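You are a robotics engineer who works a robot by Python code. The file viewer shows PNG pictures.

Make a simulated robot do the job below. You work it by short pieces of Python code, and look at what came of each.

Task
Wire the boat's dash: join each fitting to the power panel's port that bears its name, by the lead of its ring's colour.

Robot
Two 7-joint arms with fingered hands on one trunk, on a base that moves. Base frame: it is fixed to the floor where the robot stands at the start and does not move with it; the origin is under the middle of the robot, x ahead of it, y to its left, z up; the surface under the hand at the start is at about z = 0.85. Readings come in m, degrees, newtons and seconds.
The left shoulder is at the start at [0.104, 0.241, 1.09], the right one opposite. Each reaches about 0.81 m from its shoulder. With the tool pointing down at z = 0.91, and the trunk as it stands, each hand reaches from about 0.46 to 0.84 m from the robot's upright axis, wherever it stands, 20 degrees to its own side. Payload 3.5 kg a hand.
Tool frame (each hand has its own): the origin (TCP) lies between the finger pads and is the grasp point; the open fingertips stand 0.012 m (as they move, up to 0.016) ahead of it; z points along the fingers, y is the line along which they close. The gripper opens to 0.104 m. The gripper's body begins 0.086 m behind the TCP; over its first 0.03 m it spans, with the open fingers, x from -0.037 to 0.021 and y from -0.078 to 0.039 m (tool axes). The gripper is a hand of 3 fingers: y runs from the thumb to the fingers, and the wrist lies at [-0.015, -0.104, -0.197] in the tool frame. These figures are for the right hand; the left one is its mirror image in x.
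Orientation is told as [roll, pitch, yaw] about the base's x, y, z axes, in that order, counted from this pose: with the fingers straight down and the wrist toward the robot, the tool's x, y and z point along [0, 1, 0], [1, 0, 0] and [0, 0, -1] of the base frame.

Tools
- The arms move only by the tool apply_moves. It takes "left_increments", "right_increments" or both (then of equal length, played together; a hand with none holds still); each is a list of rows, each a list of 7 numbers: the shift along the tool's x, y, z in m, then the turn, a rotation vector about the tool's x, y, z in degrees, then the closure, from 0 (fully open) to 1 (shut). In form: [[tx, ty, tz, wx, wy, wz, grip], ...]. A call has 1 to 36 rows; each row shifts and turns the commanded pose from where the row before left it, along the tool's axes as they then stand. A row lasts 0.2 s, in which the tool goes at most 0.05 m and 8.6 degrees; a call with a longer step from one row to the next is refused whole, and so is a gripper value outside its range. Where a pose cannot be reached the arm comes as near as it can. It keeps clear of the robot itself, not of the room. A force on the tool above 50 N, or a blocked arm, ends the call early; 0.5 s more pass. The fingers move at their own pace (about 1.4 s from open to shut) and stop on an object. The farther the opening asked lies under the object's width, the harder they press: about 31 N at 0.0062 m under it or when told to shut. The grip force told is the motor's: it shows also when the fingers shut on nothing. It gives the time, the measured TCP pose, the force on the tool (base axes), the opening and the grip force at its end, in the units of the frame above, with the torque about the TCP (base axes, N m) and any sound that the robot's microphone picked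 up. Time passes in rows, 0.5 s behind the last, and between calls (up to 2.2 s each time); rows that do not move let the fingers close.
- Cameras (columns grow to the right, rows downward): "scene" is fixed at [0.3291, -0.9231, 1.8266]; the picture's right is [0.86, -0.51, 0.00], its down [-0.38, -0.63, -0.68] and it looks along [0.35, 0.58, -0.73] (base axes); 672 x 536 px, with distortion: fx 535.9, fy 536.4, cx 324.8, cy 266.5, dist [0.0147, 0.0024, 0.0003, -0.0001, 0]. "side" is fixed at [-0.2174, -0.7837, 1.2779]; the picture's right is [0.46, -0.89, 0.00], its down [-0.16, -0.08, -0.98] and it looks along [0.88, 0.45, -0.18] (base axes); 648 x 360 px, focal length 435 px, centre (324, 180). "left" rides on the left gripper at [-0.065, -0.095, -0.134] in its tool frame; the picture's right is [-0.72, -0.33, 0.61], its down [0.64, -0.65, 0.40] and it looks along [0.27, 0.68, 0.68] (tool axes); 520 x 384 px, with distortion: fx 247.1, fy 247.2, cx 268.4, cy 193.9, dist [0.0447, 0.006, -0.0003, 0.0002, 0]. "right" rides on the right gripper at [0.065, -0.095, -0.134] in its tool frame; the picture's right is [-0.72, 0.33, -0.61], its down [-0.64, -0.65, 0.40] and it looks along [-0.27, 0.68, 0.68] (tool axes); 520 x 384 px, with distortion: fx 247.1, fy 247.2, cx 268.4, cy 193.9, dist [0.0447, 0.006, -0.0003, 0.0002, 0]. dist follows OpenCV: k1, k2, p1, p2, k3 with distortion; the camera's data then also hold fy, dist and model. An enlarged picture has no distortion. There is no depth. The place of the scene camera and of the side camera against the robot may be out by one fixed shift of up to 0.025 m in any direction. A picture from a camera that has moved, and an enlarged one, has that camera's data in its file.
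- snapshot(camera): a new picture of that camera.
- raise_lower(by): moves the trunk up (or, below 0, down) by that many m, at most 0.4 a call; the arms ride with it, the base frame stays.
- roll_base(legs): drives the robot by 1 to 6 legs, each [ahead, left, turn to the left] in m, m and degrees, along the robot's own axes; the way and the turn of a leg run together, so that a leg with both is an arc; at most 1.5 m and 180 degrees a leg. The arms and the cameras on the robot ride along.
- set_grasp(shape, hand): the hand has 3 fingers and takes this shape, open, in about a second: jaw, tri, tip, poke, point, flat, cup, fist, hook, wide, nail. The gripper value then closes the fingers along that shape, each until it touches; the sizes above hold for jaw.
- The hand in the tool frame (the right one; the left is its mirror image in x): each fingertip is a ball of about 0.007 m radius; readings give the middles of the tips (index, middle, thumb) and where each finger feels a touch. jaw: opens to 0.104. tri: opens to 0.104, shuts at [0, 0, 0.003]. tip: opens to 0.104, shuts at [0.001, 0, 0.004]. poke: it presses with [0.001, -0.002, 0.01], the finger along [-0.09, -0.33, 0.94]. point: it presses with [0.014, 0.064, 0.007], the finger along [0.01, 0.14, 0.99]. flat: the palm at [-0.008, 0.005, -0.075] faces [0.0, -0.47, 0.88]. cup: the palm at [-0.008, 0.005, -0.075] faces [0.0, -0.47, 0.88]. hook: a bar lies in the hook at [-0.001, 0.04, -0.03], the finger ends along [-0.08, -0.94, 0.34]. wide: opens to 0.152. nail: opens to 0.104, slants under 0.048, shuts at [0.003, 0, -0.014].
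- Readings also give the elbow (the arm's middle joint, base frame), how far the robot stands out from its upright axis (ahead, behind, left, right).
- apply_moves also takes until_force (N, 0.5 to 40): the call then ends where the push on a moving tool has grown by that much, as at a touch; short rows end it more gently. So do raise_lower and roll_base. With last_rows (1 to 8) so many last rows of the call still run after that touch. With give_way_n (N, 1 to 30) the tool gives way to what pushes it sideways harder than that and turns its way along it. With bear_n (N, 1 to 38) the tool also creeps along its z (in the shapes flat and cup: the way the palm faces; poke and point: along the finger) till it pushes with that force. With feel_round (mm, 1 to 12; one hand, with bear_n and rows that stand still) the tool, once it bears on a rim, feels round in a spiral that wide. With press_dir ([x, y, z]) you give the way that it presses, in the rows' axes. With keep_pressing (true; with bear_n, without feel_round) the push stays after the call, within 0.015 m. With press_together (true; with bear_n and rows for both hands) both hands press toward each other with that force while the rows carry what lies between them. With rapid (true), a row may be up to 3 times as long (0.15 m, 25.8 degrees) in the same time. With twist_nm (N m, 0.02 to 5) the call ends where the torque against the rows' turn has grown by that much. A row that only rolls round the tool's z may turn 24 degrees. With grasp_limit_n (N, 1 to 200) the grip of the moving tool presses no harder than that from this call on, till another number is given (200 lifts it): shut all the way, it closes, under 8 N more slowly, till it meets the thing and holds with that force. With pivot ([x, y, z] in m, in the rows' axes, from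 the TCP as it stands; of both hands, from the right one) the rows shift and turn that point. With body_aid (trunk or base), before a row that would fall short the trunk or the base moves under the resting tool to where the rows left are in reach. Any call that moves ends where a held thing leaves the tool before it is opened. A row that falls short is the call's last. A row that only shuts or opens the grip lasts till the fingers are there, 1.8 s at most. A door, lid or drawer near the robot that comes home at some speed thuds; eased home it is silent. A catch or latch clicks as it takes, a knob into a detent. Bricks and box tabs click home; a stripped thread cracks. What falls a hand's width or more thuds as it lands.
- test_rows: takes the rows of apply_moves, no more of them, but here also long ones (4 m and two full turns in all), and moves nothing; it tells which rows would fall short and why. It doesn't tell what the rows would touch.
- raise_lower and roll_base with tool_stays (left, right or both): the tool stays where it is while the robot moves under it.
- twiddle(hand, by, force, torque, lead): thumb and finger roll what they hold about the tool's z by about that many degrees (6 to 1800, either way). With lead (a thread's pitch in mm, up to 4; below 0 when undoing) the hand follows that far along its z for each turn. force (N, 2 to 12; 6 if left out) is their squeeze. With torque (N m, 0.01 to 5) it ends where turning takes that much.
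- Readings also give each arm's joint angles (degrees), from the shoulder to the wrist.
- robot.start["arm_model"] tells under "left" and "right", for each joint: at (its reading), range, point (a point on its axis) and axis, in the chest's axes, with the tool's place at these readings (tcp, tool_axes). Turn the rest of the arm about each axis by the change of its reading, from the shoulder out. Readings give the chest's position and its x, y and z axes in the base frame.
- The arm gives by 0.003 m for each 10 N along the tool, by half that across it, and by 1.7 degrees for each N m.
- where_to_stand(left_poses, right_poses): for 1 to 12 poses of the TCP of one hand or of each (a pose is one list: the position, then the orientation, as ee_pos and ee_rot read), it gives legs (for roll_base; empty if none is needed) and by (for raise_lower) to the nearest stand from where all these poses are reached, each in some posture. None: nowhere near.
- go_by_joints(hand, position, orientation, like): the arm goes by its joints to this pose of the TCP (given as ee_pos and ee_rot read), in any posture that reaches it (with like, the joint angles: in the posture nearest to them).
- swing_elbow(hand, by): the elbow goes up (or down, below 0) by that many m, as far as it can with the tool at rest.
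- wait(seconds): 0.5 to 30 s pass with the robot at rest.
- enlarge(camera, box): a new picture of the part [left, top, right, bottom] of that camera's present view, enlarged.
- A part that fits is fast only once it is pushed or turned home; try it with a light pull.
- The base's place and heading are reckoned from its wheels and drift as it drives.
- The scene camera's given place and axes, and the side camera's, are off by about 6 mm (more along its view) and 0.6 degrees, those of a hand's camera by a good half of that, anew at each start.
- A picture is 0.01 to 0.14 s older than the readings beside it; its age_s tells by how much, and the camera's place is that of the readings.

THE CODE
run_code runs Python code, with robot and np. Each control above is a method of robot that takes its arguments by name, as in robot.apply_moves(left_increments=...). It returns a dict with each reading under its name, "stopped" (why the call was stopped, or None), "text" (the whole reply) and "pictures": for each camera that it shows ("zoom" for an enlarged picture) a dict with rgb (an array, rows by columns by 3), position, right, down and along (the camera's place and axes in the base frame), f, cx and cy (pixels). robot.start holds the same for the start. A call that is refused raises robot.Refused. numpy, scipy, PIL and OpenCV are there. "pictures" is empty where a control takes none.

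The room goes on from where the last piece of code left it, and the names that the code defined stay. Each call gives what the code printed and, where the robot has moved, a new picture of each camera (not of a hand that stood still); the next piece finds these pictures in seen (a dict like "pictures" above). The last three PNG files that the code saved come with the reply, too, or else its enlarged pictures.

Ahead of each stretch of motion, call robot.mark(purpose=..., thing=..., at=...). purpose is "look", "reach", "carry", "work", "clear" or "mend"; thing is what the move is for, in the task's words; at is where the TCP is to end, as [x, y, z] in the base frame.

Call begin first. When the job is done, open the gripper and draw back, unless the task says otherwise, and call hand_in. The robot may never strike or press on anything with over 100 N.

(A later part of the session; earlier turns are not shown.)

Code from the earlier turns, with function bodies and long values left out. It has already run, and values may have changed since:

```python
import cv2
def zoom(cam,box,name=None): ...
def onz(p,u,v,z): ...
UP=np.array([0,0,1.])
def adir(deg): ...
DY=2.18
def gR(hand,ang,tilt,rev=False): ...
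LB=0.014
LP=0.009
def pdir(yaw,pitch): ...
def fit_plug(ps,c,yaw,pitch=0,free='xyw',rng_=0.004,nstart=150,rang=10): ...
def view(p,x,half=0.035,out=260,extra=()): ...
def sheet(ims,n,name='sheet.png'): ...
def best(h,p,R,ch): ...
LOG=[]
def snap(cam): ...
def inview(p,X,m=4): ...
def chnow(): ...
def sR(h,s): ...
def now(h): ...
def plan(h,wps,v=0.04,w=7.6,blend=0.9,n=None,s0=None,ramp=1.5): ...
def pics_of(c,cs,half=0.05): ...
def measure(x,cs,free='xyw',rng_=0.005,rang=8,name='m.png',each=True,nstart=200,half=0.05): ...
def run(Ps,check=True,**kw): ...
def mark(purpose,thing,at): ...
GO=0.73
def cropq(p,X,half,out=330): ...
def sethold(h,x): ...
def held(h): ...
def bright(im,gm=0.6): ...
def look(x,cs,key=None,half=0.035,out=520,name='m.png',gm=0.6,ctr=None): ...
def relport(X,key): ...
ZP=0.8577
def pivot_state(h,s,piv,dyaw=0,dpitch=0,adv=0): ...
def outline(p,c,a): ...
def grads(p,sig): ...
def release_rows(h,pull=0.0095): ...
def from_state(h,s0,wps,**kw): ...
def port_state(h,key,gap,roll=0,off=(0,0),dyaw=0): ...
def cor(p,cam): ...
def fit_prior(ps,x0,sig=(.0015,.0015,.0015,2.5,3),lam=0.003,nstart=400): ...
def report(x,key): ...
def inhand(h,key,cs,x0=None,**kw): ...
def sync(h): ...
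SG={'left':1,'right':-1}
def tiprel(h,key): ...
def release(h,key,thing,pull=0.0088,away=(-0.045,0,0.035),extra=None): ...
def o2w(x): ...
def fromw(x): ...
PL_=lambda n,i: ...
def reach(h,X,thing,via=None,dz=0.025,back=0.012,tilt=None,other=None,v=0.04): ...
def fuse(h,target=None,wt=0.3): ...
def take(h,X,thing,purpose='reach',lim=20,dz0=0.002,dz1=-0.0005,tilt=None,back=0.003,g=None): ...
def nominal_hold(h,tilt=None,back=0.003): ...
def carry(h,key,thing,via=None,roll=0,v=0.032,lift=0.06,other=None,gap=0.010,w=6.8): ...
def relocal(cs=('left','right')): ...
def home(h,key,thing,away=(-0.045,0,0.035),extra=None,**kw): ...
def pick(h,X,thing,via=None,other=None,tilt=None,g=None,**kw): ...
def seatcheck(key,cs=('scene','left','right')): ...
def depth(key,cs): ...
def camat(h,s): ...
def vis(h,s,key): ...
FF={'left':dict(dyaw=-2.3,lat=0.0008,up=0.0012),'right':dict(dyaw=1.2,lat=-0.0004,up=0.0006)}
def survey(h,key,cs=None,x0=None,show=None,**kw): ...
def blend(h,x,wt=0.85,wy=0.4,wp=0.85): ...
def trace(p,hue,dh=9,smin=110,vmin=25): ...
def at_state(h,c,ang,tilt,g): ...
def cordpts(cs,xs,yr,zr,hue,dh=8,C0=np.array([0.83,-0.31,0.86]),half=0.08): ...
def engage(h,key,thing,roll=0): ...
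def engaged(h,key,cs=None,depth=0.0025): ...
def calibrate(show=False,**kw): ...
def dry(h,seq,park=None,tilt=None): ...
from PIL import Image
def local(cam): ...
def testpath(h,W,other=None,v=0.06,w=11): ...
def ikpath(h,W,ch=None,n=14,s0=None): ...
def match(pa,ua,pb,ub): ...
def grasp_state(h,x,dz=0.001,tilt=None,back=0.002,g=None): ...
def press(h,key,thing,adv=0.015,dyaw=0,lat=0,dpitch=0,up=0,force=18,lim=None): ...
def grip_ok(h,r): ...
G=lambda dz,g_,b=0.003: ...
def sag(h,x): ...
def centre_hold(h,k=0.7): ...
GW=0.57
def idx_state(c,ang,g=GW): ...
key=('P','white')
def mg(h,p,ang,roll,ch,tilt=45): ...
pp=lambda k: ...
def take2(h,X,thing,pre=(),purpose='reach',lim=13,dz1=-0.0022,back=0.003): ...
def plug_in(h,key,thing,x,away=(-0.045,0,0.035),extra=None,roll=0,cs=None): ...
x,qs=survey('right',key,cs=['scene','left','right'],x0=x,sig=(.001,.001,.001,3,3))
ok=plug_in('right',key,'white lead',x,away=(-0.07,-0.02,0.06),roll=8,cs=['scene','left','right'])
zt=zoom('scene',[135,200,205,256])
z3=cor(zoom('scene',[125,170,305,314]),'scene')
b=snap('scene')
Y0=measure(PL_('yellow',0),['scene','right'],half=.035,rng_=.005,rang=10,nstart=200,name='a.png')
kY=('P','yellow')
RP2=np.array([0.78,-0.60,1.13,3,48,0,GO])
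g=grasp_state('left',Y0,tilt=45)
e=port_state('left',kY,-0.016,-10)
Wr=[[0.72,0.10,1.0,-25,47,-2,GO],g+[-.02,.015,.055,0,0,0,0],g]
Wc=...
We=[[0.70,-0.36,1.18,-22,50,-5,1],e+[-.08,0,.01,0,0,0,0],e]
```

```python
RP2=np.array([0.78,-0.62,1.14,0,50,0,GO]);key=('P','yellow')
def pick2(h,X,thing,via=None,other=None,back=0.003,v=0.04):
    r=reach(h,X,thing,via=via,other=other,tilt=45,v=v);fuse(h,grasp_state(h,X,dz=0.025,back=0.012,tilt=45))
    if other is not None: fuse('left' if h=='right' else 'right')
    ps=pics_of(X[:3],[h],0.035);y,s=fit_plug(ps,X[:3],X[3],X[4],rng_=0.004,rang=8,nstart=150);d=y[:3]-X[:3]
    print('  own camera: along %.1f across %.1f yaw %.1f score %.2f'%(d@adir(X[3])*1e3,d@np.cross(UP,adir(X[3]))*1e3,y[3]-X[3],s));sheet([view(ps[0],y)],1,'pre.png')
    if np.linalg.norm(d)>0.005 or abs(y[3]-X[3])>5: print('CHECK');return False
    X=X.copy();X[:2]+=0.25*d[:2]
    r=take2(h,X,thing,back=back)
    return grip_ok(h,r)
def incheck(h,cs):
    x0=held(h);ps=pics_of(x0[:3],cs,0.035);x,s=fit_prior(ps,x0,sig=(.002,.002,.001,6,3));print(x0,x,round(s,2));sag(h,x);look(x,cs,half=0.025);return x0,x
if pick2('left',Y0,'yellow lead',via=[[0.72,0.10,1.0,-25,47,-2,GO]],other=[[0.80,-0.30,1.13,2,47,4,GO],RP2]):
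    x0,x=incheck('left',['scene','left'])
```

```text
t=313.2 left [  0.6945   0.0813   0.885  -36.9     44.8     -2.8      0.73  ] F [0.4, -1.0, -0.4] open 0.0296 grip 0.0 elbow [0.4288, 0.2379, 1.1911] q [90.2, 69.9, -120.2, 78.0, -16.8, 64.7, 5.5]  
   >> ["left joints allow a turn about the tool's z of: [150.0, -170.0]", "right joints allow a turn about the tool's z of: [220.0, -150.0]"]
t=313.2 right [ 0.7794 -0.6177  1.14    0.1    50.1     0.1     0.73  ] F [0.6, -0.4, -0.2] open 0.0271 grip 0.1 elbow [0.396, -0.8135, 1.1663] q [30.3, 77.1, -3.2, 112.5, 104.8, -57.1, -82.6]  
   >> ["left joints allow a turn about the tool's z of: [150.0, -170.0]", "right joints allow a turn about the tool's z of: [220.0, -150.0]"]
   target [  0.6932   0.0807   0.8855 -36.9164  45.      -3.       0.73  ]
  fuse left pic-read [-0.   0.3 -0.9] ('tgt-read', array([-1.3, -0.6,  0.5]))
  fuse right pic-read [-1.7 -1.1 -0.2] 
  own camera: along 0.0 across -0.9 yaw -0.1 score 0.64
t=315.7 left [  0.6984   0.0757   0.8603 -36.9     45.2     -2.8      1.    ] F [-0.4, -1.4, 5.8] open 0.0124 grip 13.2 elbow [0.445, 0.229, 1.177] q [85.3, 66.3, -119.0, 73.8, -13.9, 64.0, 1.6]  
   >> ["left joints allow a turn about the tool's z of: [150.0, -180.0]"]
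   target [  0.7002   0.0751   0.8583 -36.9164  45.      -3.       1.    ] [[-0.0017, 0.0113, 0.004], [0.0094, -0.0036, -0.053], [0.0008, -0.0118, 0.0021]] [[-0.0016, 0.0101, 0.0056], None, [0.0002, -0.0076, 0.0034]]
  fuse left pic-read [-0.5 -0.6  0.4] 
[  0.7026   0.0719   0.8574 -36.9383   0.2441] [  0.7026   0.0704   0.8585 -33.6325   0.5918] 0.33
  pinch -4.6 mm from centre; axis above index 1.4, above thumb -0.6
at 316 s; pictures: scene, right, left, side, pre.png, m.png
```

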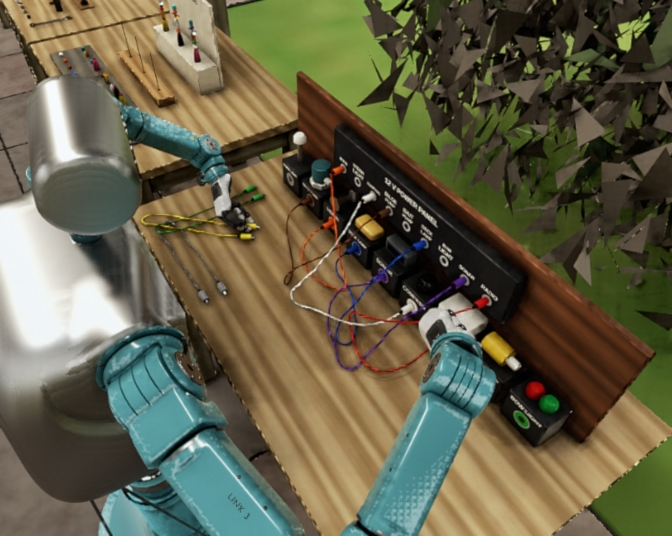

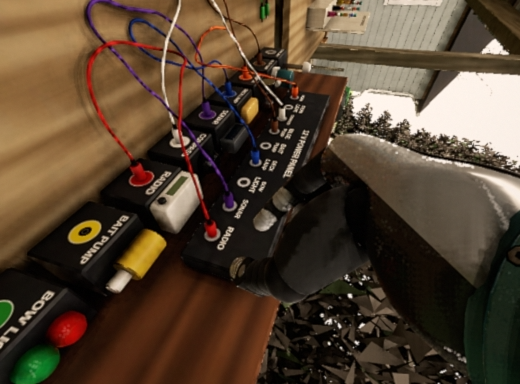

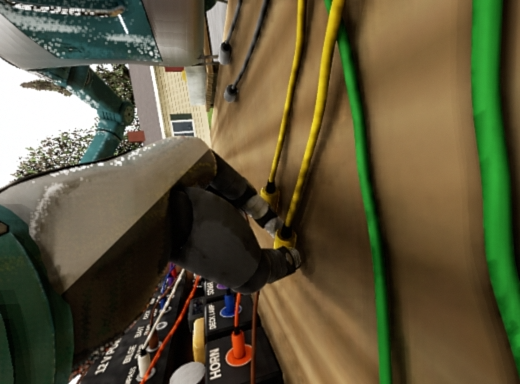

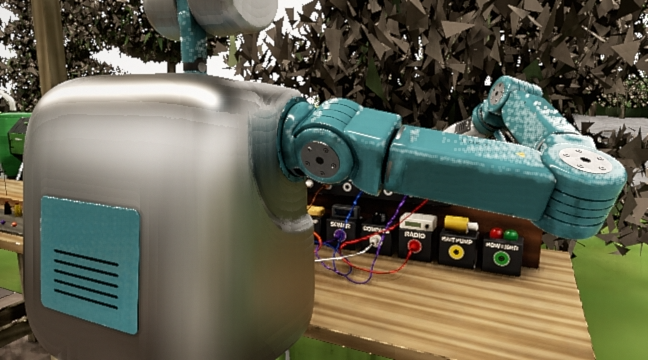

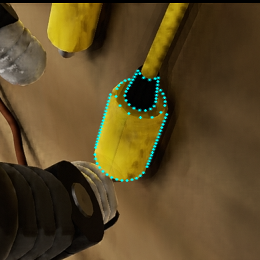

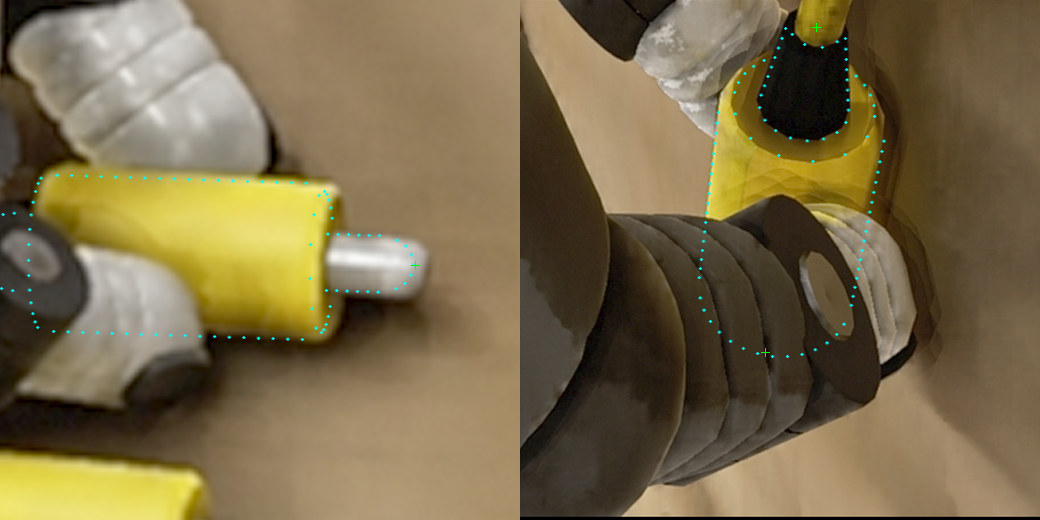

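```python
sethold('left',0.5*(x+x0))
s=now('left')
P=plan('left',[s+[0,0,.045,0,0,0,0],[0.63,0.0,0.965,-55,45,0,1],[0.55,-0.05,1.01,-70,47,0,1],[0.56,-0.20,1.14,-68,52,0,1]],v=0.03,blend=0.8,ramp=2.5)
mark('carry','yellow lead',port_state('left',key,0.009,-10));r=run({'left':P});print(r['left_fingertips'],r.get('left_touch'));fuse('left')
z3=zoom('scene',[125,160,345,336]);Image.fromarray(z3['rgb']).save('b.png')
```

```text
t=319.9 left [  0.5629  -0.2003   1.139  -68.2     51.8     -0.3      1.    ] F [-0.5, 0.3, -1.2] open 0.0124 grip 6.1 elbow [0.4645, 0.2159, 1.2743] q [120.4, 61.3, -104.0, 130.3, -23.6, 52.1, 48.6]  
   >> ["left joints allow a turn about the tool's z of: [100.0, -60.0]"]
[[-0.0017, 0.0113, 0.004], [0.0077, -0.0021, -0.0585], [0.0024, -0.0131, 0.0028]] [[0.0001, 0.0072, 0.0046], None, [0.0015, -0.0074, 0.0029]]
  fuse left pic-read [ 0.4 -0.4 -1.6]
at 320 s; pictures: scene, left, side, b.png
```

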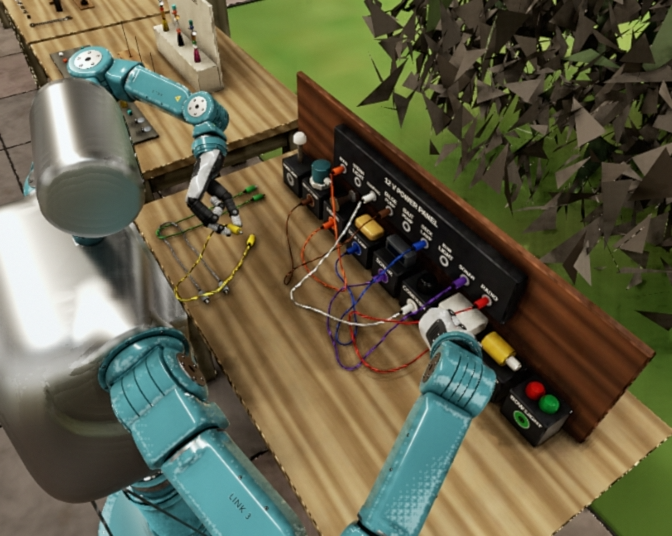

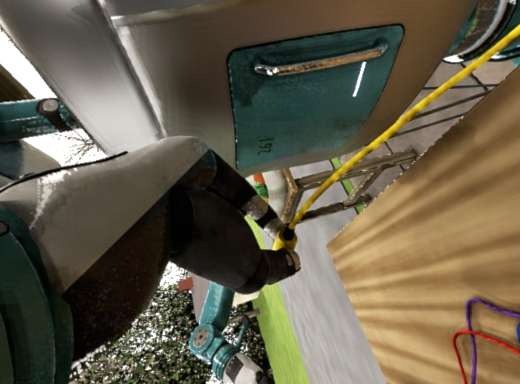

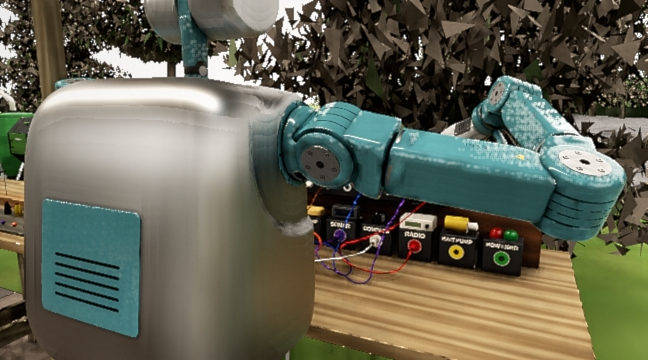

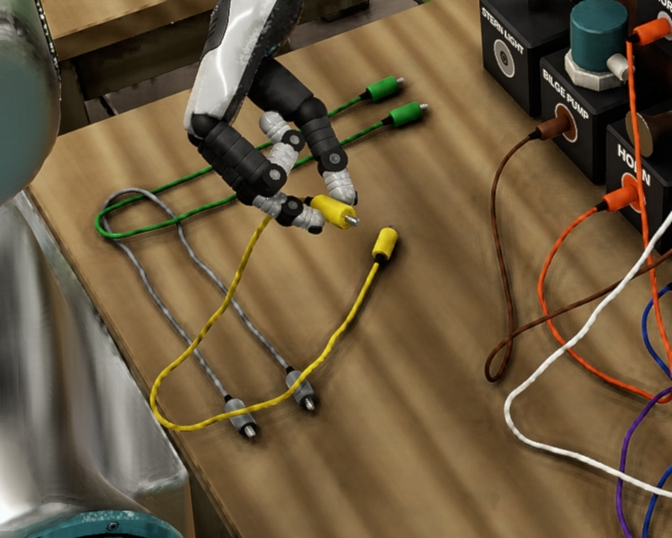

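```python
P=plan('left',[[0.575,-0.35,1.27,-58,58,0,1],[0.595,-0.49,1.345,-50,60,0,1]],v=0.028,blend=0.8,ramp=2.5)
r=run({'left':P});print(r['left_fingertips'],r.get('left_touch'));fuse('left')
z3=zoom('scene',[150,150,400,350]);Image.fromarray(z3['rgb']).save('b.png')
```

```text
t=325.6 left [  0.5937  -0.4894   1.3465 -50.1     60.      -0.2      1.    ] F [-0.1, 0.6, -0.6] open 0.0126 grip 5.7 elbow [0.5064, -0.0268, 1.4469] q [148.6, 7.4, -97.3, 95.0, -13.5, 23.1, 81.4]  
   >> ["left joints allow a turn about the tool's z of: [120.0, -110.0]"]
[[-0.0017, 0.0113, 0.004], [0.0077, -0.0021, -0.0585], [0.0009, -0.013, 0.002]] [[-0.001, 0.0068, 0.0044], None, [0.0008, -0.0068, 0.0023]]
  fuse left pic-read [ 0.3  0.6 -2.1]
at 326 s; pictures: scene, left, side, b.png
```

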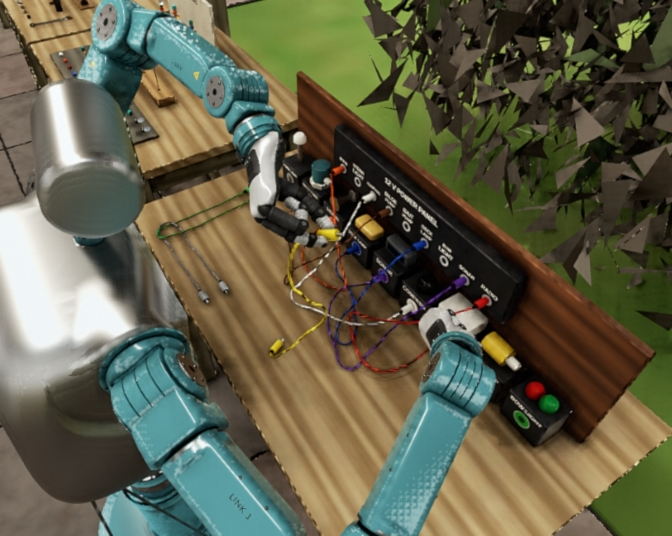

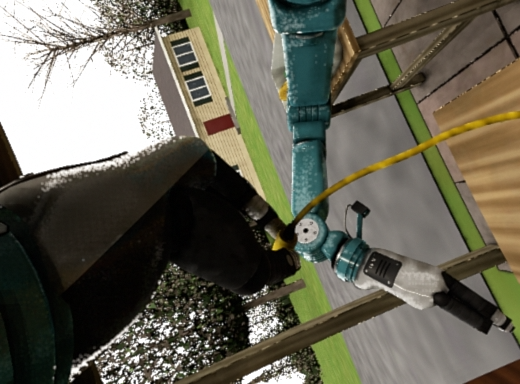

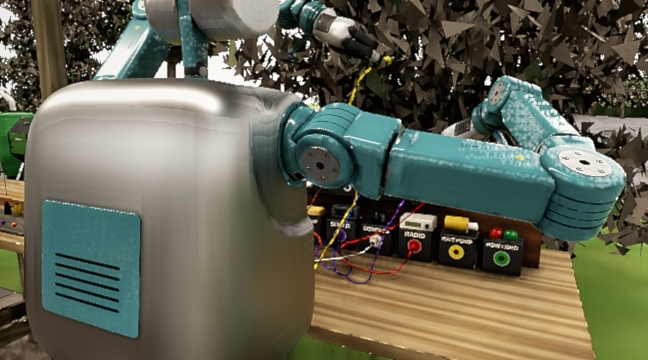

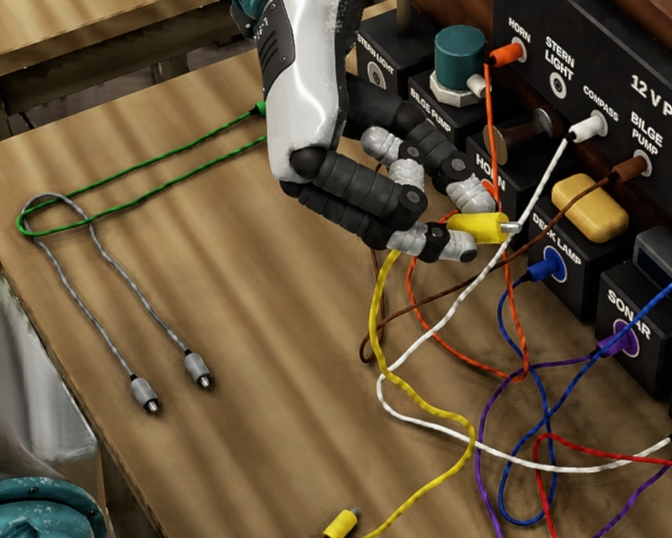

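```python
e=port_state('left',key,0.009,-8,dyaw=-1)
P=plan('left',[[0.70,-0.385,1.19,-22,51,-4,1],e+np.r_[-adir(DY)*.06+UP*.008,0,0,0,0],e],v=0.034,blend=0.8,ramp=2.5)
mark('carry','yellow lead',e);r=run({'left':P});print(e,r['left_fingertips'],r.get('left_touch'));fuse('left',e)
if grip_ok('left',r): x,qs=survey('left',key,cs=['scene','left','right']);sag('left',x)
```

```text
t=329.5 left [ 0.8985 -0.2686  1.0299 -0.3    45.     -7.9     1.    ] F [-0.5, -0.5, 0.6] open 0.0127 grip 5.9 elbow [0.5982, 0.034, 1.2927] q [116.3, 16.9, -129.9, 84.7, -16.6, -2.3, 79.7]  
   >> ["left joints allow a turn about the tool's z of: [270.0, -210.0]"]
[ 0.8971 -0.2722  1.0279 -0.5064 44.9758 -8.0001  1.    ] [[-0.0017, 0.0113, 0.004], [0.0077, -0.0021, -0.0585], [0.0022, -0.0126, 0.0027]] [[-0.0003, 0.0069, 0.0036], None, [0.0012, -0.0071, 0.0031]]
  fuse left pic-read [-0.9  0.5  0.2] ('tgt-read', array([-1.4, -3.6, -2. ]))
  no local rings left
  local right 3 [ 0.4  0.2 -0.4] [-0.07  0.04 -0.09]
  local left 2 [ 0.  -0.3 -0.4] [-0.01  0.01  0.03]
  local right 3 [ 0.4  0.3 -0.5] [-0.07  0.05 -0.09]
  prior
  tip [-7.8  2.7  1.5] cone [-54.8   3.4   1.4] yaw -0.8 pitch 0.1
  fit 0.28
  tip [-7.2  1.9  6.3] cone [-53.5   5.4  -0.5] yaw -4.3 pitch 8.3
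  pinch -4.6 mm from centre; axis above index 0.7, above thumb 0.4
at 330 s; pictures: scene, left, side, m.png
```

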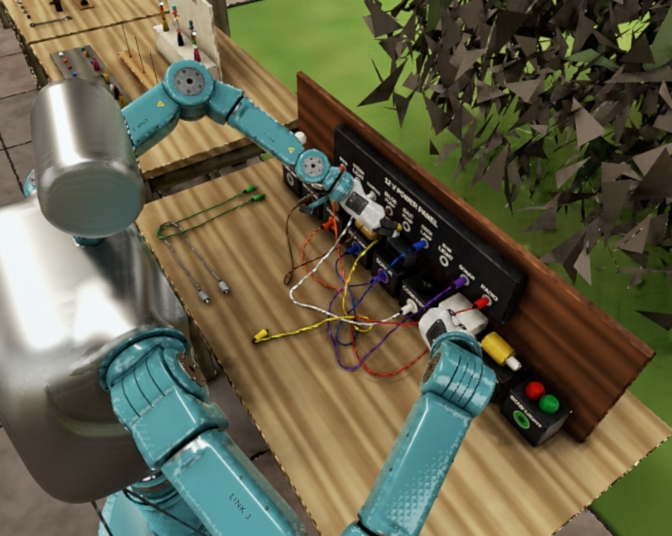

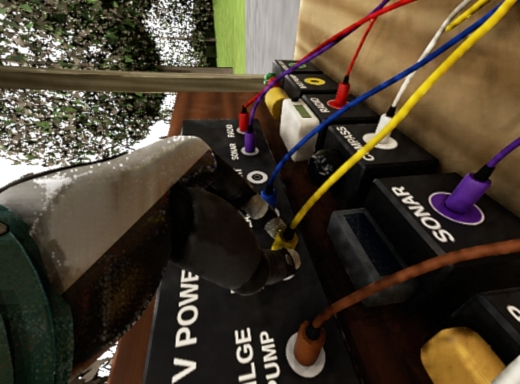

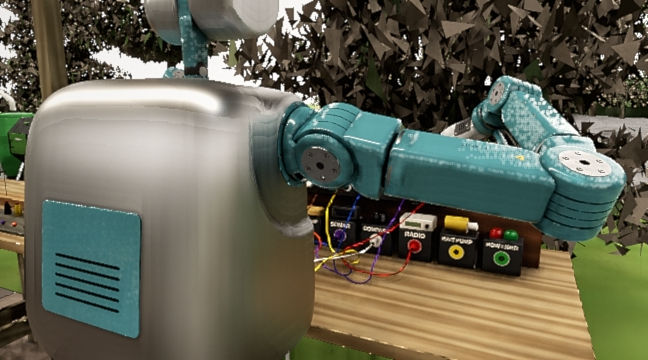

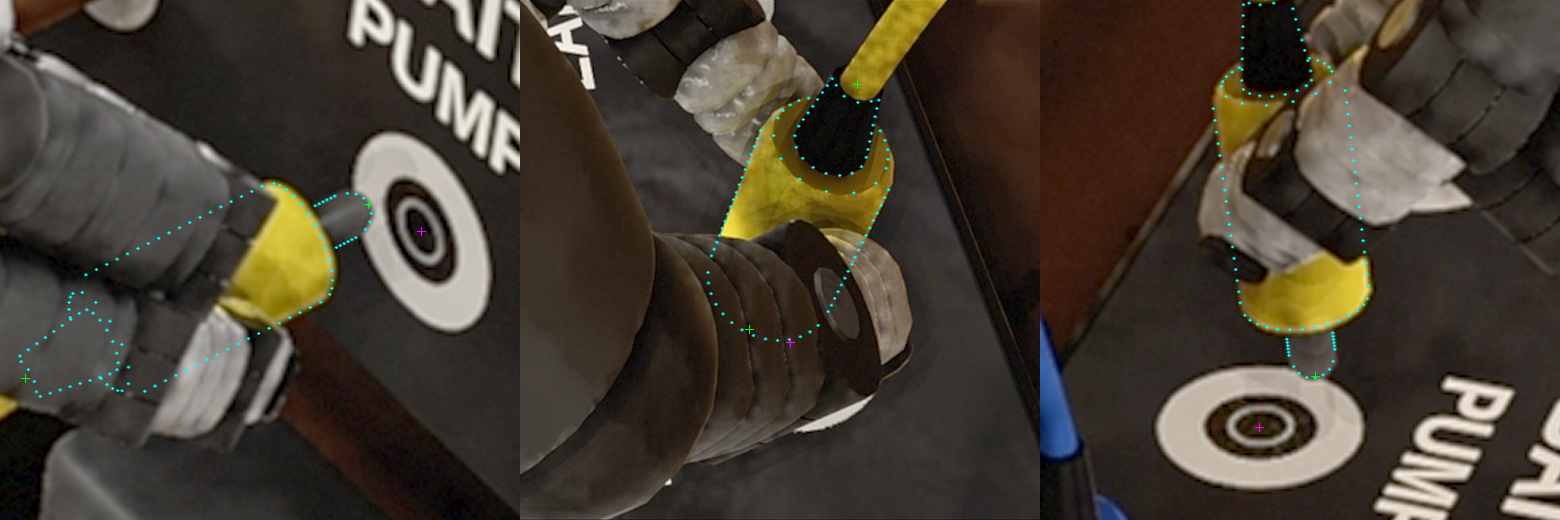

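```python
def plug_in(h,key,thing,x,away=(-0.045,0,0.035),extra=None,roll=0,cs=None,**bw):
    x=blend(h,x,**bw);report(x,key);sethold(h,x)
    r=engage(h,key,thing,roll)
    if r['stopped'] and 'left the tool' in r['stopped']: print('LOST');return False
    y,qs=engaged(h,key,cs);tp=relport(y[:3]+pdir(y[3],y[4])*(LB+LP),key);off=np.hypot(tp[1],tp[2])
    if off>1.4 or tp[0]<0.3 or (tp[0]<1.2 and off>0.9) or abs(y[4])>5 or abs(y[3]-DY)>5: print('NOT SURE');return False
    f=FF[h];cy=float(np.clip(-0.6*(y[3]-DY),-3,3));cp=float(np.clip(-0.7*y[4],-3,3))
    return home(h,key,thing,adv=0.015+float(np.clip(1.8-tp[0],0,1.5))*1e-3,dyaw=0.6*f['dyaw']+cy,dpitch=cp,lat=0.6*f['lat'],up=f['up']*0.5,away=away,extra=extra)
fuse('left');x,qs=survey('left',key,cs=['scene','left','right'],x0=x,sig=(.001,.001,.001,3,3))
ok=plug_in('left',key,'yellow lead',x,away=(-0.07,0.02,0.07),roll=-8,cs=['scene','left','right'],wt=1,wy=0.75,wp=1);print(ok)
if ok: relocal();depth(key,['scene','left','right']);seatcheck(key)
```

```text
fuse left pic-read [-0.3  1.5  0.8] 
  local left 2 [ 0.  -0.3 -0.4] [-0.01  0.01  0.03]
  local right 3 [ 0.4  0.3 -0.5] [-0.07  0.05 -0.09]
  prior
  tip [-7.2  1.9  6.3] cone [-53.5   5.4  -0.5] yaw -4.3 pitch 8.3
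  fit 0.30
  tip [-7.2  1.7  6.5] cone [-53.5   5.4  -0.6] yaw -4.5 pitch 8.8
  tip [-7.2  1.7  6.5] cone [-53.6   4.7  -0.6] yaw -3.6 pitch 8.8
t=332.2 left [ 0.9081 -0.2725  1.0281  3.1    36.     -7.7     1.    ] F [-2.3, -0.3, -0.4] open 0.0133 grip 7.3 elbow [0.6021, 0.009, 1.2974] q [117.4, 11.7, -132.6, 75.2, -10.5, 8.4, 85.1]  
   >> ["left joints allow a turn about the tool's z of: [60.0, -190.0]"]
tip rel. port [ 3.2 -1.3  0.1] [[-0.0017, 0.0113, 0.004], [0.0077, -0.0021, -0.0585], [0.0006, -0.0132, 0.0024]] [0.03, 0.02, 0.02]
  local left 2 [-0.3  0.2  0.4] [ 0.02  0.03 -0.12]
  local right 3 [ 0.3  0.1 -0.4] [-0.07  0.04 -0.08]
  prior
  tip [2.5 0.  0. ] cone [-44.5   0.    0. ] yaw -0.0 pitch 0.0
  fit 0.29
  tip [ 0.9 -0.8 -0. ] cone [-46.1   0.1   0.2] yaw -1.1 pitch -0.2
t=333.9 left [ 0.9202 -0.273   1.0276  2.3    36.1    -8.1     1.    ] F [-8.7, 0.2, 0.2] open 0.0128 grip 14.3 elbow [0.6037, 0.0095, 1.2852] q [114.8, 11.6, -129.9, 70.2, -13.4, 12.2, 85.5]  
   >> ["left joints allow a turn about the tool's z of: [50.0, -180.0]"]
[0.01, 0.01, 0.01] [[-0.0017, 0.0113, 0.004], [0.0077, -0.0021, -0.0585], [0.0, -0.0126, 0.0028]] [[-0.0003, 0.0073, 0.0027], None, [-0.0006, -0.0071, 0.0021]]
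NO SNAP
False
at 334 s; pictures: scene, left, side, m.png
```

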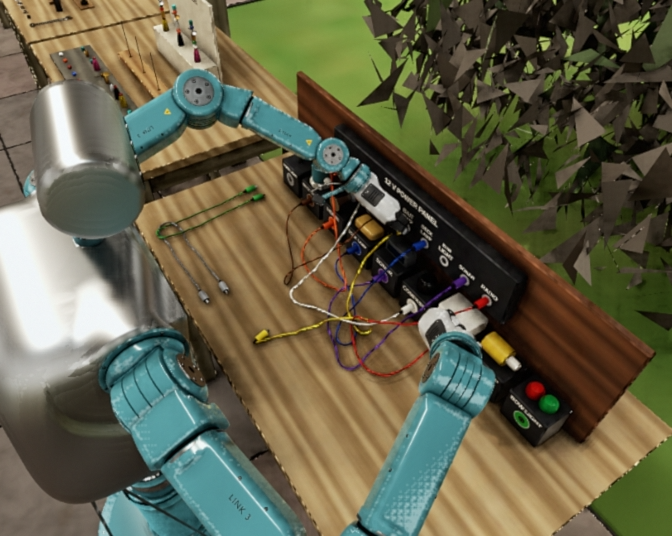

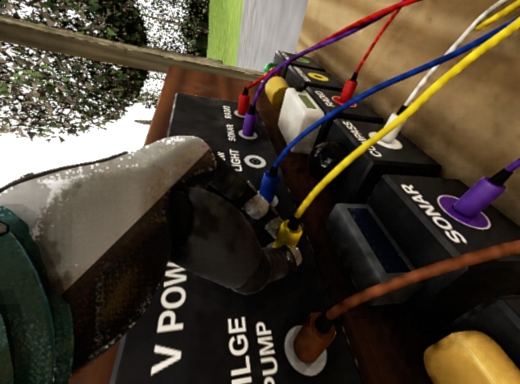

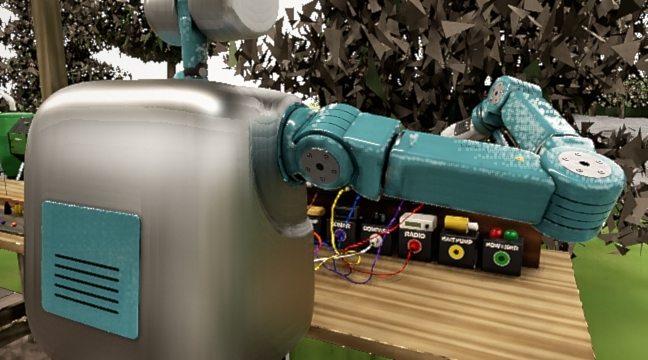

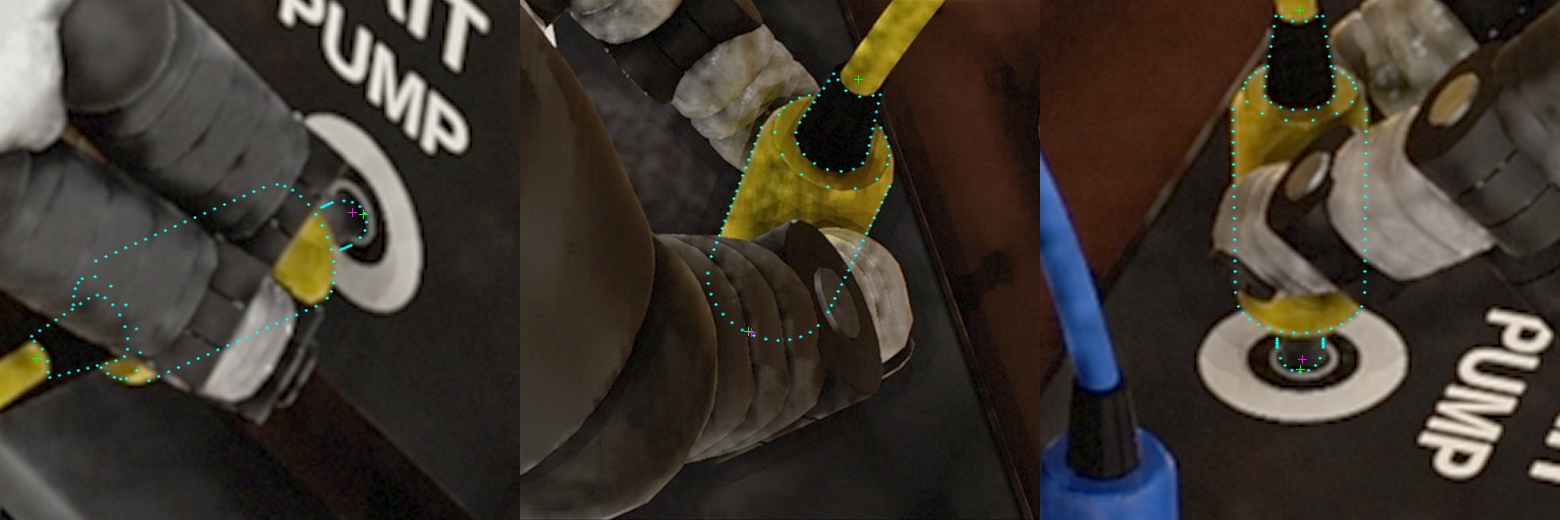

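```python
print(LOG[-1]['text'][:700]);fuse('left')
y,qs=engaged('left',key,['scene','left','right'],depth=0.008)
```

```text
time: 333.9
left_ee_pos: [0.9202, -0.273, 1.0276]
left_ee_rot: [36.1, -8.1, -87.7]
left_wrist_force: [-8.7, 0.2, 0.2]
left_torque: [0.01, 0.01, 0.01]
left_opening: 0.0128
left_grip_force: 14.3
left_shape: tip
left_fingertips: [[-0.0017, 0.0113, 0.004], [0.0077, -0.0021, -0.0585], [0.0, -0.0126, 0.0028]]
left_touch: [[-0.0003, 0.0073, 0.0027], -, [-0.0006, -0.0071, 0.0021]]
left_joint angles: [114.8, 11.6, -129.9, 70.2, -13.4, 12.2, 85.5]
left_elbow: [0.6037, 0.0095, 1.2852]
right_ee_pos: [0.778, -0.6182, 1.1404]
right_ee_rot: [-50.1, -0.1, 90.1]
right_wrist_force: [0.6, 0.0, -0.3]
right_torque: [-0.01, 0.02, 0.0]
right_opening: 0.0271
right_grip_force: 0.0
right_shape: tip
right_fingertips: 
  fuse left pic-read [-0.2  2.2  0.4] 
  local left 1 [-0.4 -0.2 -0.2] [ 0.01  0.02 -0.06]
  local right 3 [-0.1  0.  -0.1] [ 0.01  0.02 -0.05]
  prior
  tip [ 7.9 -0.1 -0. ] cone [-39.1  -0.1  -0. ] yaw -0.0 pitch 0.0
  fit 0.33
  tip [6.7 0.8 0.1] cone [-40.2  -1.   -1.7] yaw 2.2 pitch 2.3
at 334 s; pictures: m.png
```

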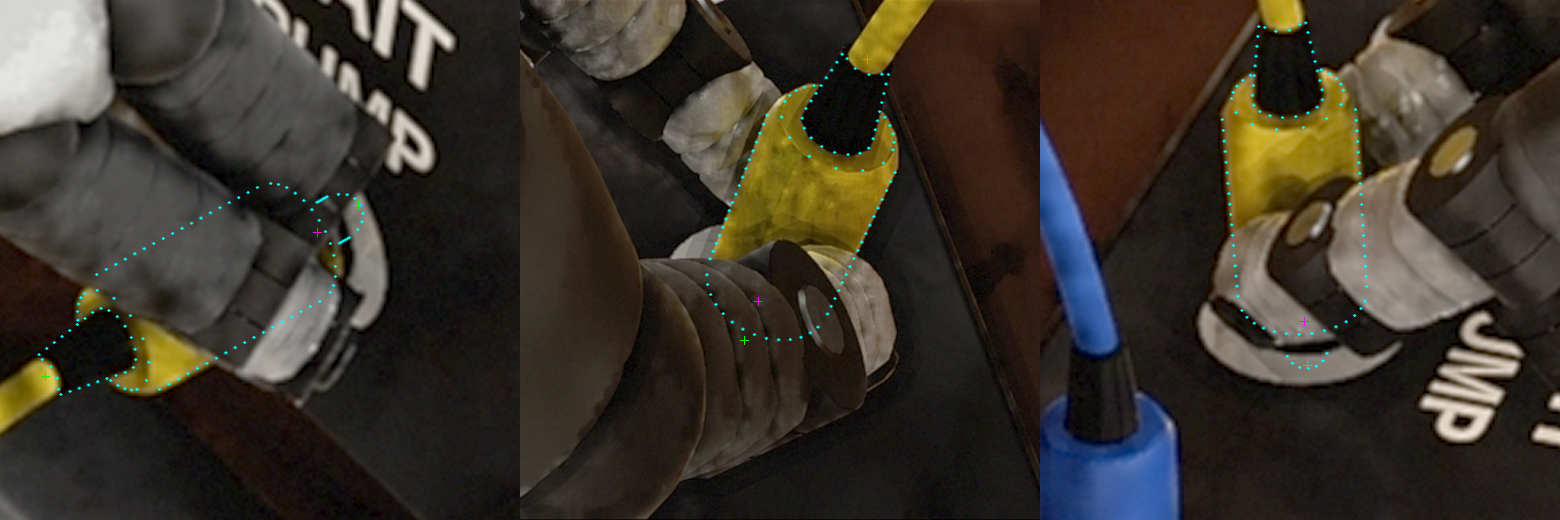

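```python
ok=home('left',key,'yellow lead',adv=0.0075,dyaw=-1.5,dpitch=-1.5,lat=0.0,up=0.0002,lim=20,force=10,away=(-0.07,0.02,0.07));print(ok)
if ok: relocal();depth(key,['scene','left','right']);seatcheck(key)
```

```text
t=335.2 left [ 0.923  -0.2719  1.0289  0.7    34.3    -7.9     1.    ] F [-17.0, 2.8, 0.6] open 0.0125 grip 20.2 elbow [0.6094, 0.0021, 1.2779] q [113.0, 10.8, -128.2, 64.8, -13.3, 18.5, 84.2]  
   >> ["left joints allow a turn about the tool's z of: [40.0, -170.0]", 'heard: snap']
[0.07, 0.05, -0.06] [[-0.0013, 0.0113, 0.0027], [0.0077, -0.0021, -0.0585], [-0.0012, -0.012, 0.0022]] [[-0.0012, 0.0073, 0.0032], None, [-0.0009, -0.007, 0.0018]]
t=337.8 left [ 0.8524 -0.2536  1.0976  1.1    35.     -8.      0.73  ] F [0.1, -0.6, 0.2] open 0.0243 grip 0.1 elbow [0.5628, 0.047, 1.3635] q [132.9, 18.7, -135.4, 92.5, -11.1, 8.8, 91.2]  
   >> ["left joints allow a turn about the tool's z of: [290.0, -190.0]"]
  fuse left pic-read [-0.6  0.1 -1.3] 
True
  local left 2 [0.3 0.1 0.3] [ 0.07 -0.06  0.04]
  local right 3 [-0.6  0.3  0.3] [-0.03  0.01  0.09]
('P', 'yellow') ['scene', 'left', 'right'] 0.54  tip [ 8.9 -0.1  0.3] cone [-38.1   0.3  -1. ] yaw -0.4 pitch 1.6
at 338 s; pictures: scene, left, side, seat.png
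```

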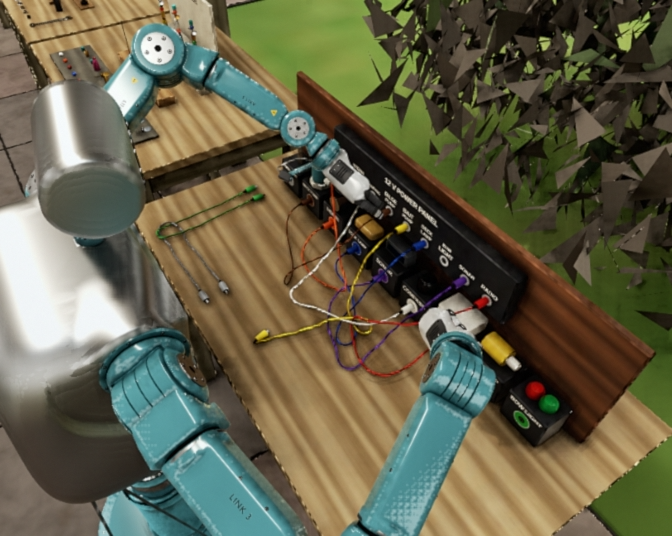

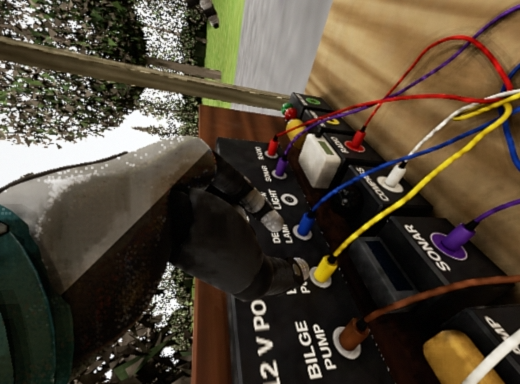

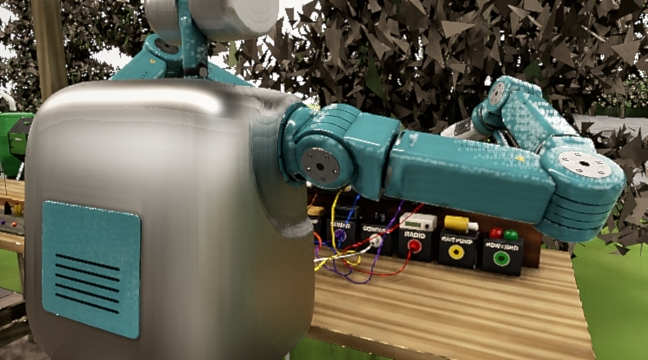

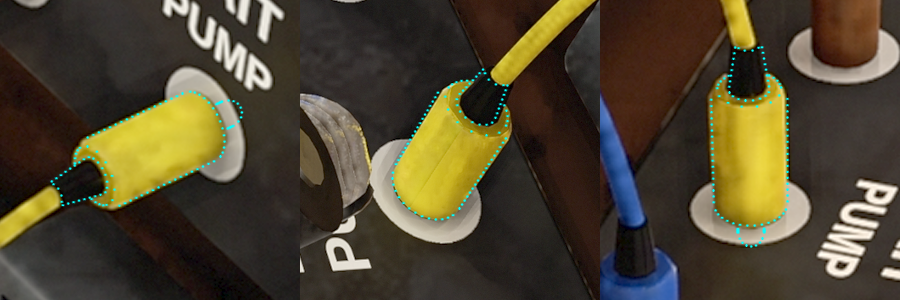

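```python
PLIM=16
b=snap('scene');Y1=measure(np.r_[onz(b,262,335,ZP),5,0],['scene'],half=.035,rng_=.006,rang=25,nstart=400,name='a.png')
zy=cor(zoom('scene',[240,270,400,398]),'scene');Image.fromarray(zy['rgb']).save('b.png')
p=pics_of(Y1[:3],['scene'],0.05)[0];q=cropq(p,Y1[:3],0.05,600);Image.fromarray(q['rgb']).save('c.png')
ch=chnow()
for a in(Y1[3],30,50,70): print(a,best('right',Y1[:3],gR('right',a,45),ch))
for a in(Y1[3],-30,-50): print('L',a,best('left',Y1[:3],gR('left',a,45),ch))
```

```text
all ['scene'] [ 0.5705 -0.2623  0.8577 18.0725  0.    ] 0.49
18.072477301983383   9 q[  88   21 -136  134  -19  -56   41] el[ 0.62 -0.6   1.15] cl0.23
30  12 q[  90   27 -135  132  -20  -37   34] el[ 0.61 -0.63  1.16] cl0.26
50  20 q[  88   35 -127  124   20   -8  -19] el[ 0.59 -0.67  1.15] cl0.28
70  31 q[  81   36 -113  113  124  -28 -134] el[ 0.59 -0.67  1.13] cl0.29
L 18.072477301983383 -16 q[178 162 120 135 -27 -66 -28] el[0.28 0.03 0.92] cl0.16
L -30  11 q[ 10  34 -45 132  48 -55 -84] el[0.35 0.11 0.95] cl0.27
L -50  20 q[  86   40 -123  123   92   -8  -96] el[0.55 0.14 1.15] cl0.28
at 338 s; pictures: a.png, b.png, c.png
```

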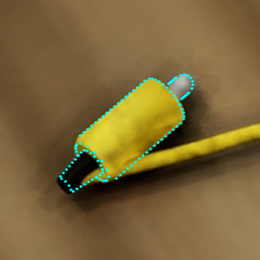

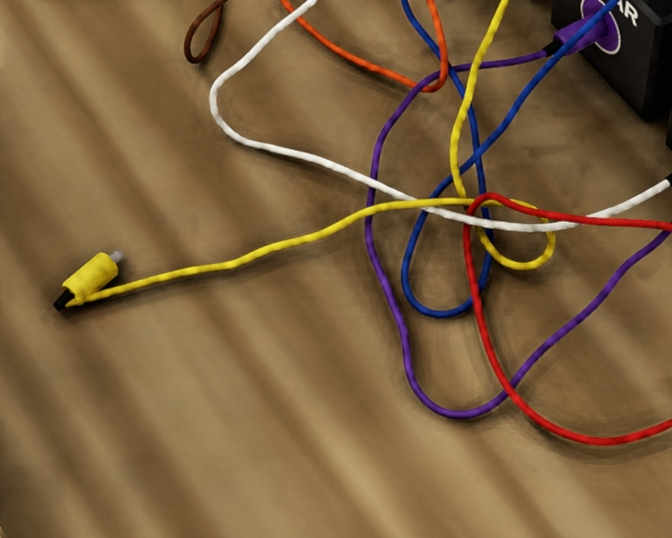

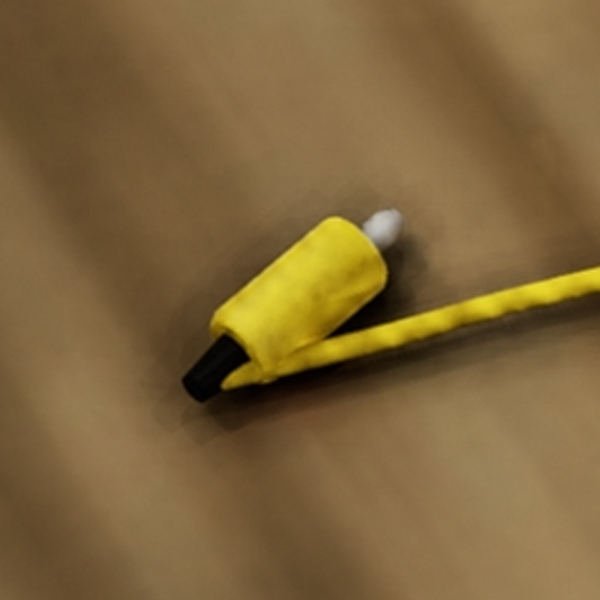

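```python
key=('F','yellow');print(vis('left',now('left'),key))
J=np.r_[Y1[:2]-0.024*adir(Y1[3])[:2],0.8610];print(J)
def thumb_state(h,c,ang,g=GW):
    s=np.r_[0,0,0,ang,45,-3*SG[h],g];s[:3]=c-sR(h,s)@np.array([0.0,-(0.104*(1-g)/2+0.007),0.003]);return s
arc=[thumb_state('right',J+r_*adir(a),56) for r_,a in((0.042,-8),(0.037,3),(0.034,16),(0.033,30),(0.033,44))]
Xe=np.r_[J[:2]+0.025*adir(60)[:2],ZP,60,0];gpre=grasp_state('right',Xe,dz=0.028,back=0.012,tilt=45)
W1_=[[0.68,-0.47,1.05,25,47,1,0.65],arc[0]+[0,-.03,.05,-3,0,0,0],arc[0]]
P1=list(plan('right',W1_,v=0.038,blend=0.8,ramp=2))
P2=from_state('right',P1[-1],arc[1:],v=0.009,blend=0.3,ramp=1.5)
P3=from_state('right',P2[-1],[arc[-1]+[.004,-.003,.016,0,0,0,0],gpre],v=0.018,blend=0.5,ramp=1.5)
P=np.array(P1+P2+P3);print(len(P1),len(P2),len(P3))
mark('reach','yellow lead',grasp_state('right',Xe,tilt=45));r=run({'right':P});fuse('right',gpre)
c=Xe[:3];ims=[]
for p in pics_of(c,['scene','right','side'],0.06): ims.append(bright(cropq(p,c,0.06,450)['rgb'],0.7))
sheet(ims,3,'a.png')
```

```text
98
[ 0.5477 -0.2697  0.861 ]
15 5 4
t=343.0 right [ 0.5531 -0.2582  0.89   59.9    44.9     3.1     0.73  ] F [-0.9, 0.4, 0.3] open 0.0334 grip 9.7 elbow [0.4506, -0.6686, 0.9713] q [28.3, 33.5, -50.9, 124.6, 79.5, -64.8, -102.8]  
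   >> ["right joints allow a turn about the tool's z of: [100.0, -100.0]"]
  fuse right pic-read [-0.6 -1.  -0.8] ('tgt-read', array([-1.6, -1.7, -1.5]))
at 343 s; pictures: scene, right, side, a.png
```

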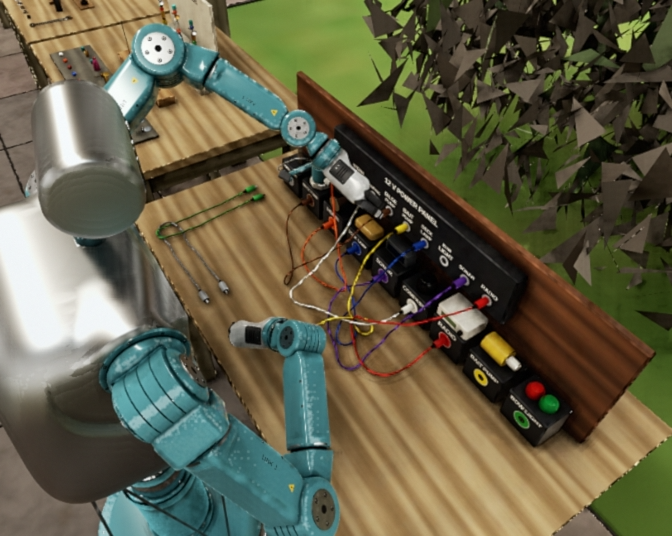

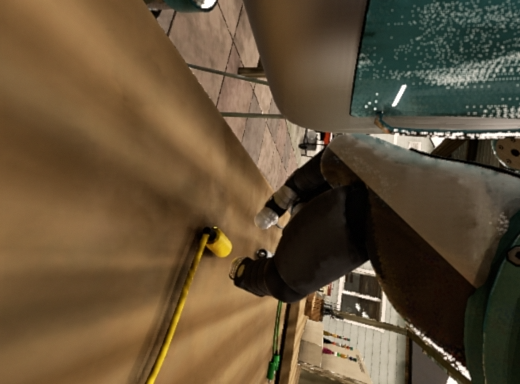

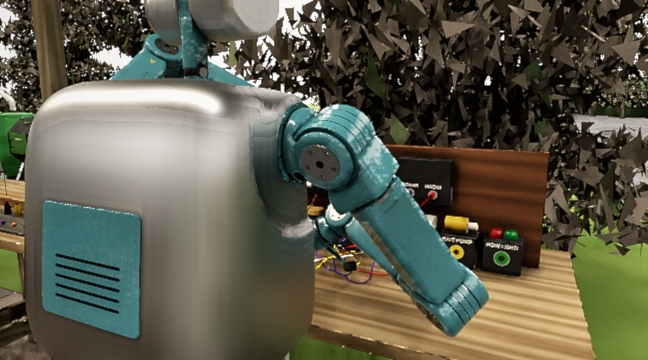

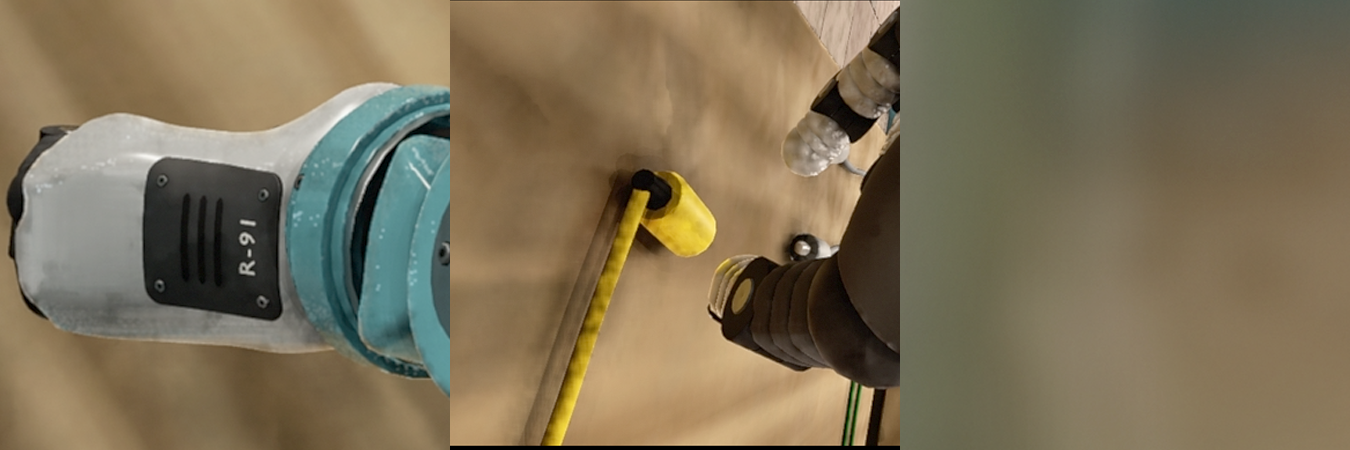

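```python
q=cropq(pics_of(c,['right'],0.06)[0],c,0.06,450)
cc=onz(q,680-450,215,ZP);ce=onz(q,643-450,180,ZP);print(cc,ce,np.degrees(np.arctan2(*(cc-ce)[1::-1])))
Y1=measure(np.r_[cc,68,0],['right'],half=.035,rng_=.005,rang=14,nstart=400,name='b.png')
Y1z=measure(Y1,['right'],free='xyzw',half=.035,rng_=.002,rang=3,nstart=100,name='c.png')
print(inview(snap('left'),Y1[:3]), Y1[:2]-0.024*adir(Y1[3])[:2])
```

```text
[ 0.5573 -0.2465  0.8577] [ 0.5521 -0.2725  0.8577] 78.6588268223573
  all ['right'] [ 0.5576 -0.2494  0.8577 76.5971  0.    ] 0.55
  all ['right'] [ 0.5576 -0.2492  0.8576 76.4635  0.    ] 0.56
None [ 0.5521 -0.2727]
at 343 s; pictures: b.png, c.png
```

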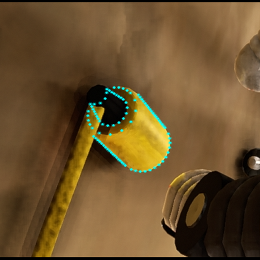

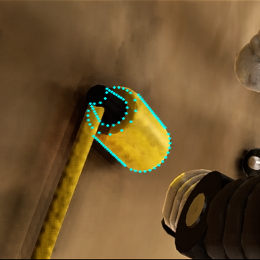

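```python
Y1=np.array([0.5576,-0.2493,ZP,76.5,0])
r=take2('right',Y1,'yellow lead',pre=[grasp_state('right',Y1,dz=0.022,back=0.008,tilt=45)+[0,0,0,-3,0,0,0]])
x0,x=incheck('right',['right'])
e=port_state('right',key,-0.016,0);s=now('right')
Wc=[s+[0,0,.05,0,0,0,0],[0.575,-0.36,0.97,55,45,2,1],[0.63,-0.54,0.99,25,45,0,1],e+[-.09,0,.02,3,0,0,0],e]
print(testpath('right',Wc))
```

```text
t=345.6 right [ 0.5543 -0.2549  0.8593 76.5    45.2     3.3     1.    ] F [0.1, -0.6, 2.7] open 0.0126 grip 12.8 elbow [0.4803, -0.641, 0.9735] q [34.2, 28.4, -54.5, 109.6, 91.5, -75.0, -123.1]  
   >> ["right joints allow a turn about the tool's z of: [130.0, -110.0]"]
   target [ 0.5547 -0.2544  0.8583 76.5    45.      3.      1.    ] [[0.0009, 0.0122, 0.0049], [-0.0099, -0.0044, -0.0522], [-0.002, -0.0116, 0.0026]] [[0.0009, 0.0084, 0.0039], None, [-0.0006, -0.0067, 0.0021]]
  fuse right pic-read [-0.2 -0.7  0.7] 
[ 0.555  -0.2496  0.8566 76.4054  0.2558] [ 0.5537 -0.2484  0.8578 81.8567 -1.4406] 0.26
  pinch -3.7 mm from centre; axis above index 1.5, above thumb -0.8
every row is in reach
right
at 346 s; pictures: scene, right, side, m.png
```

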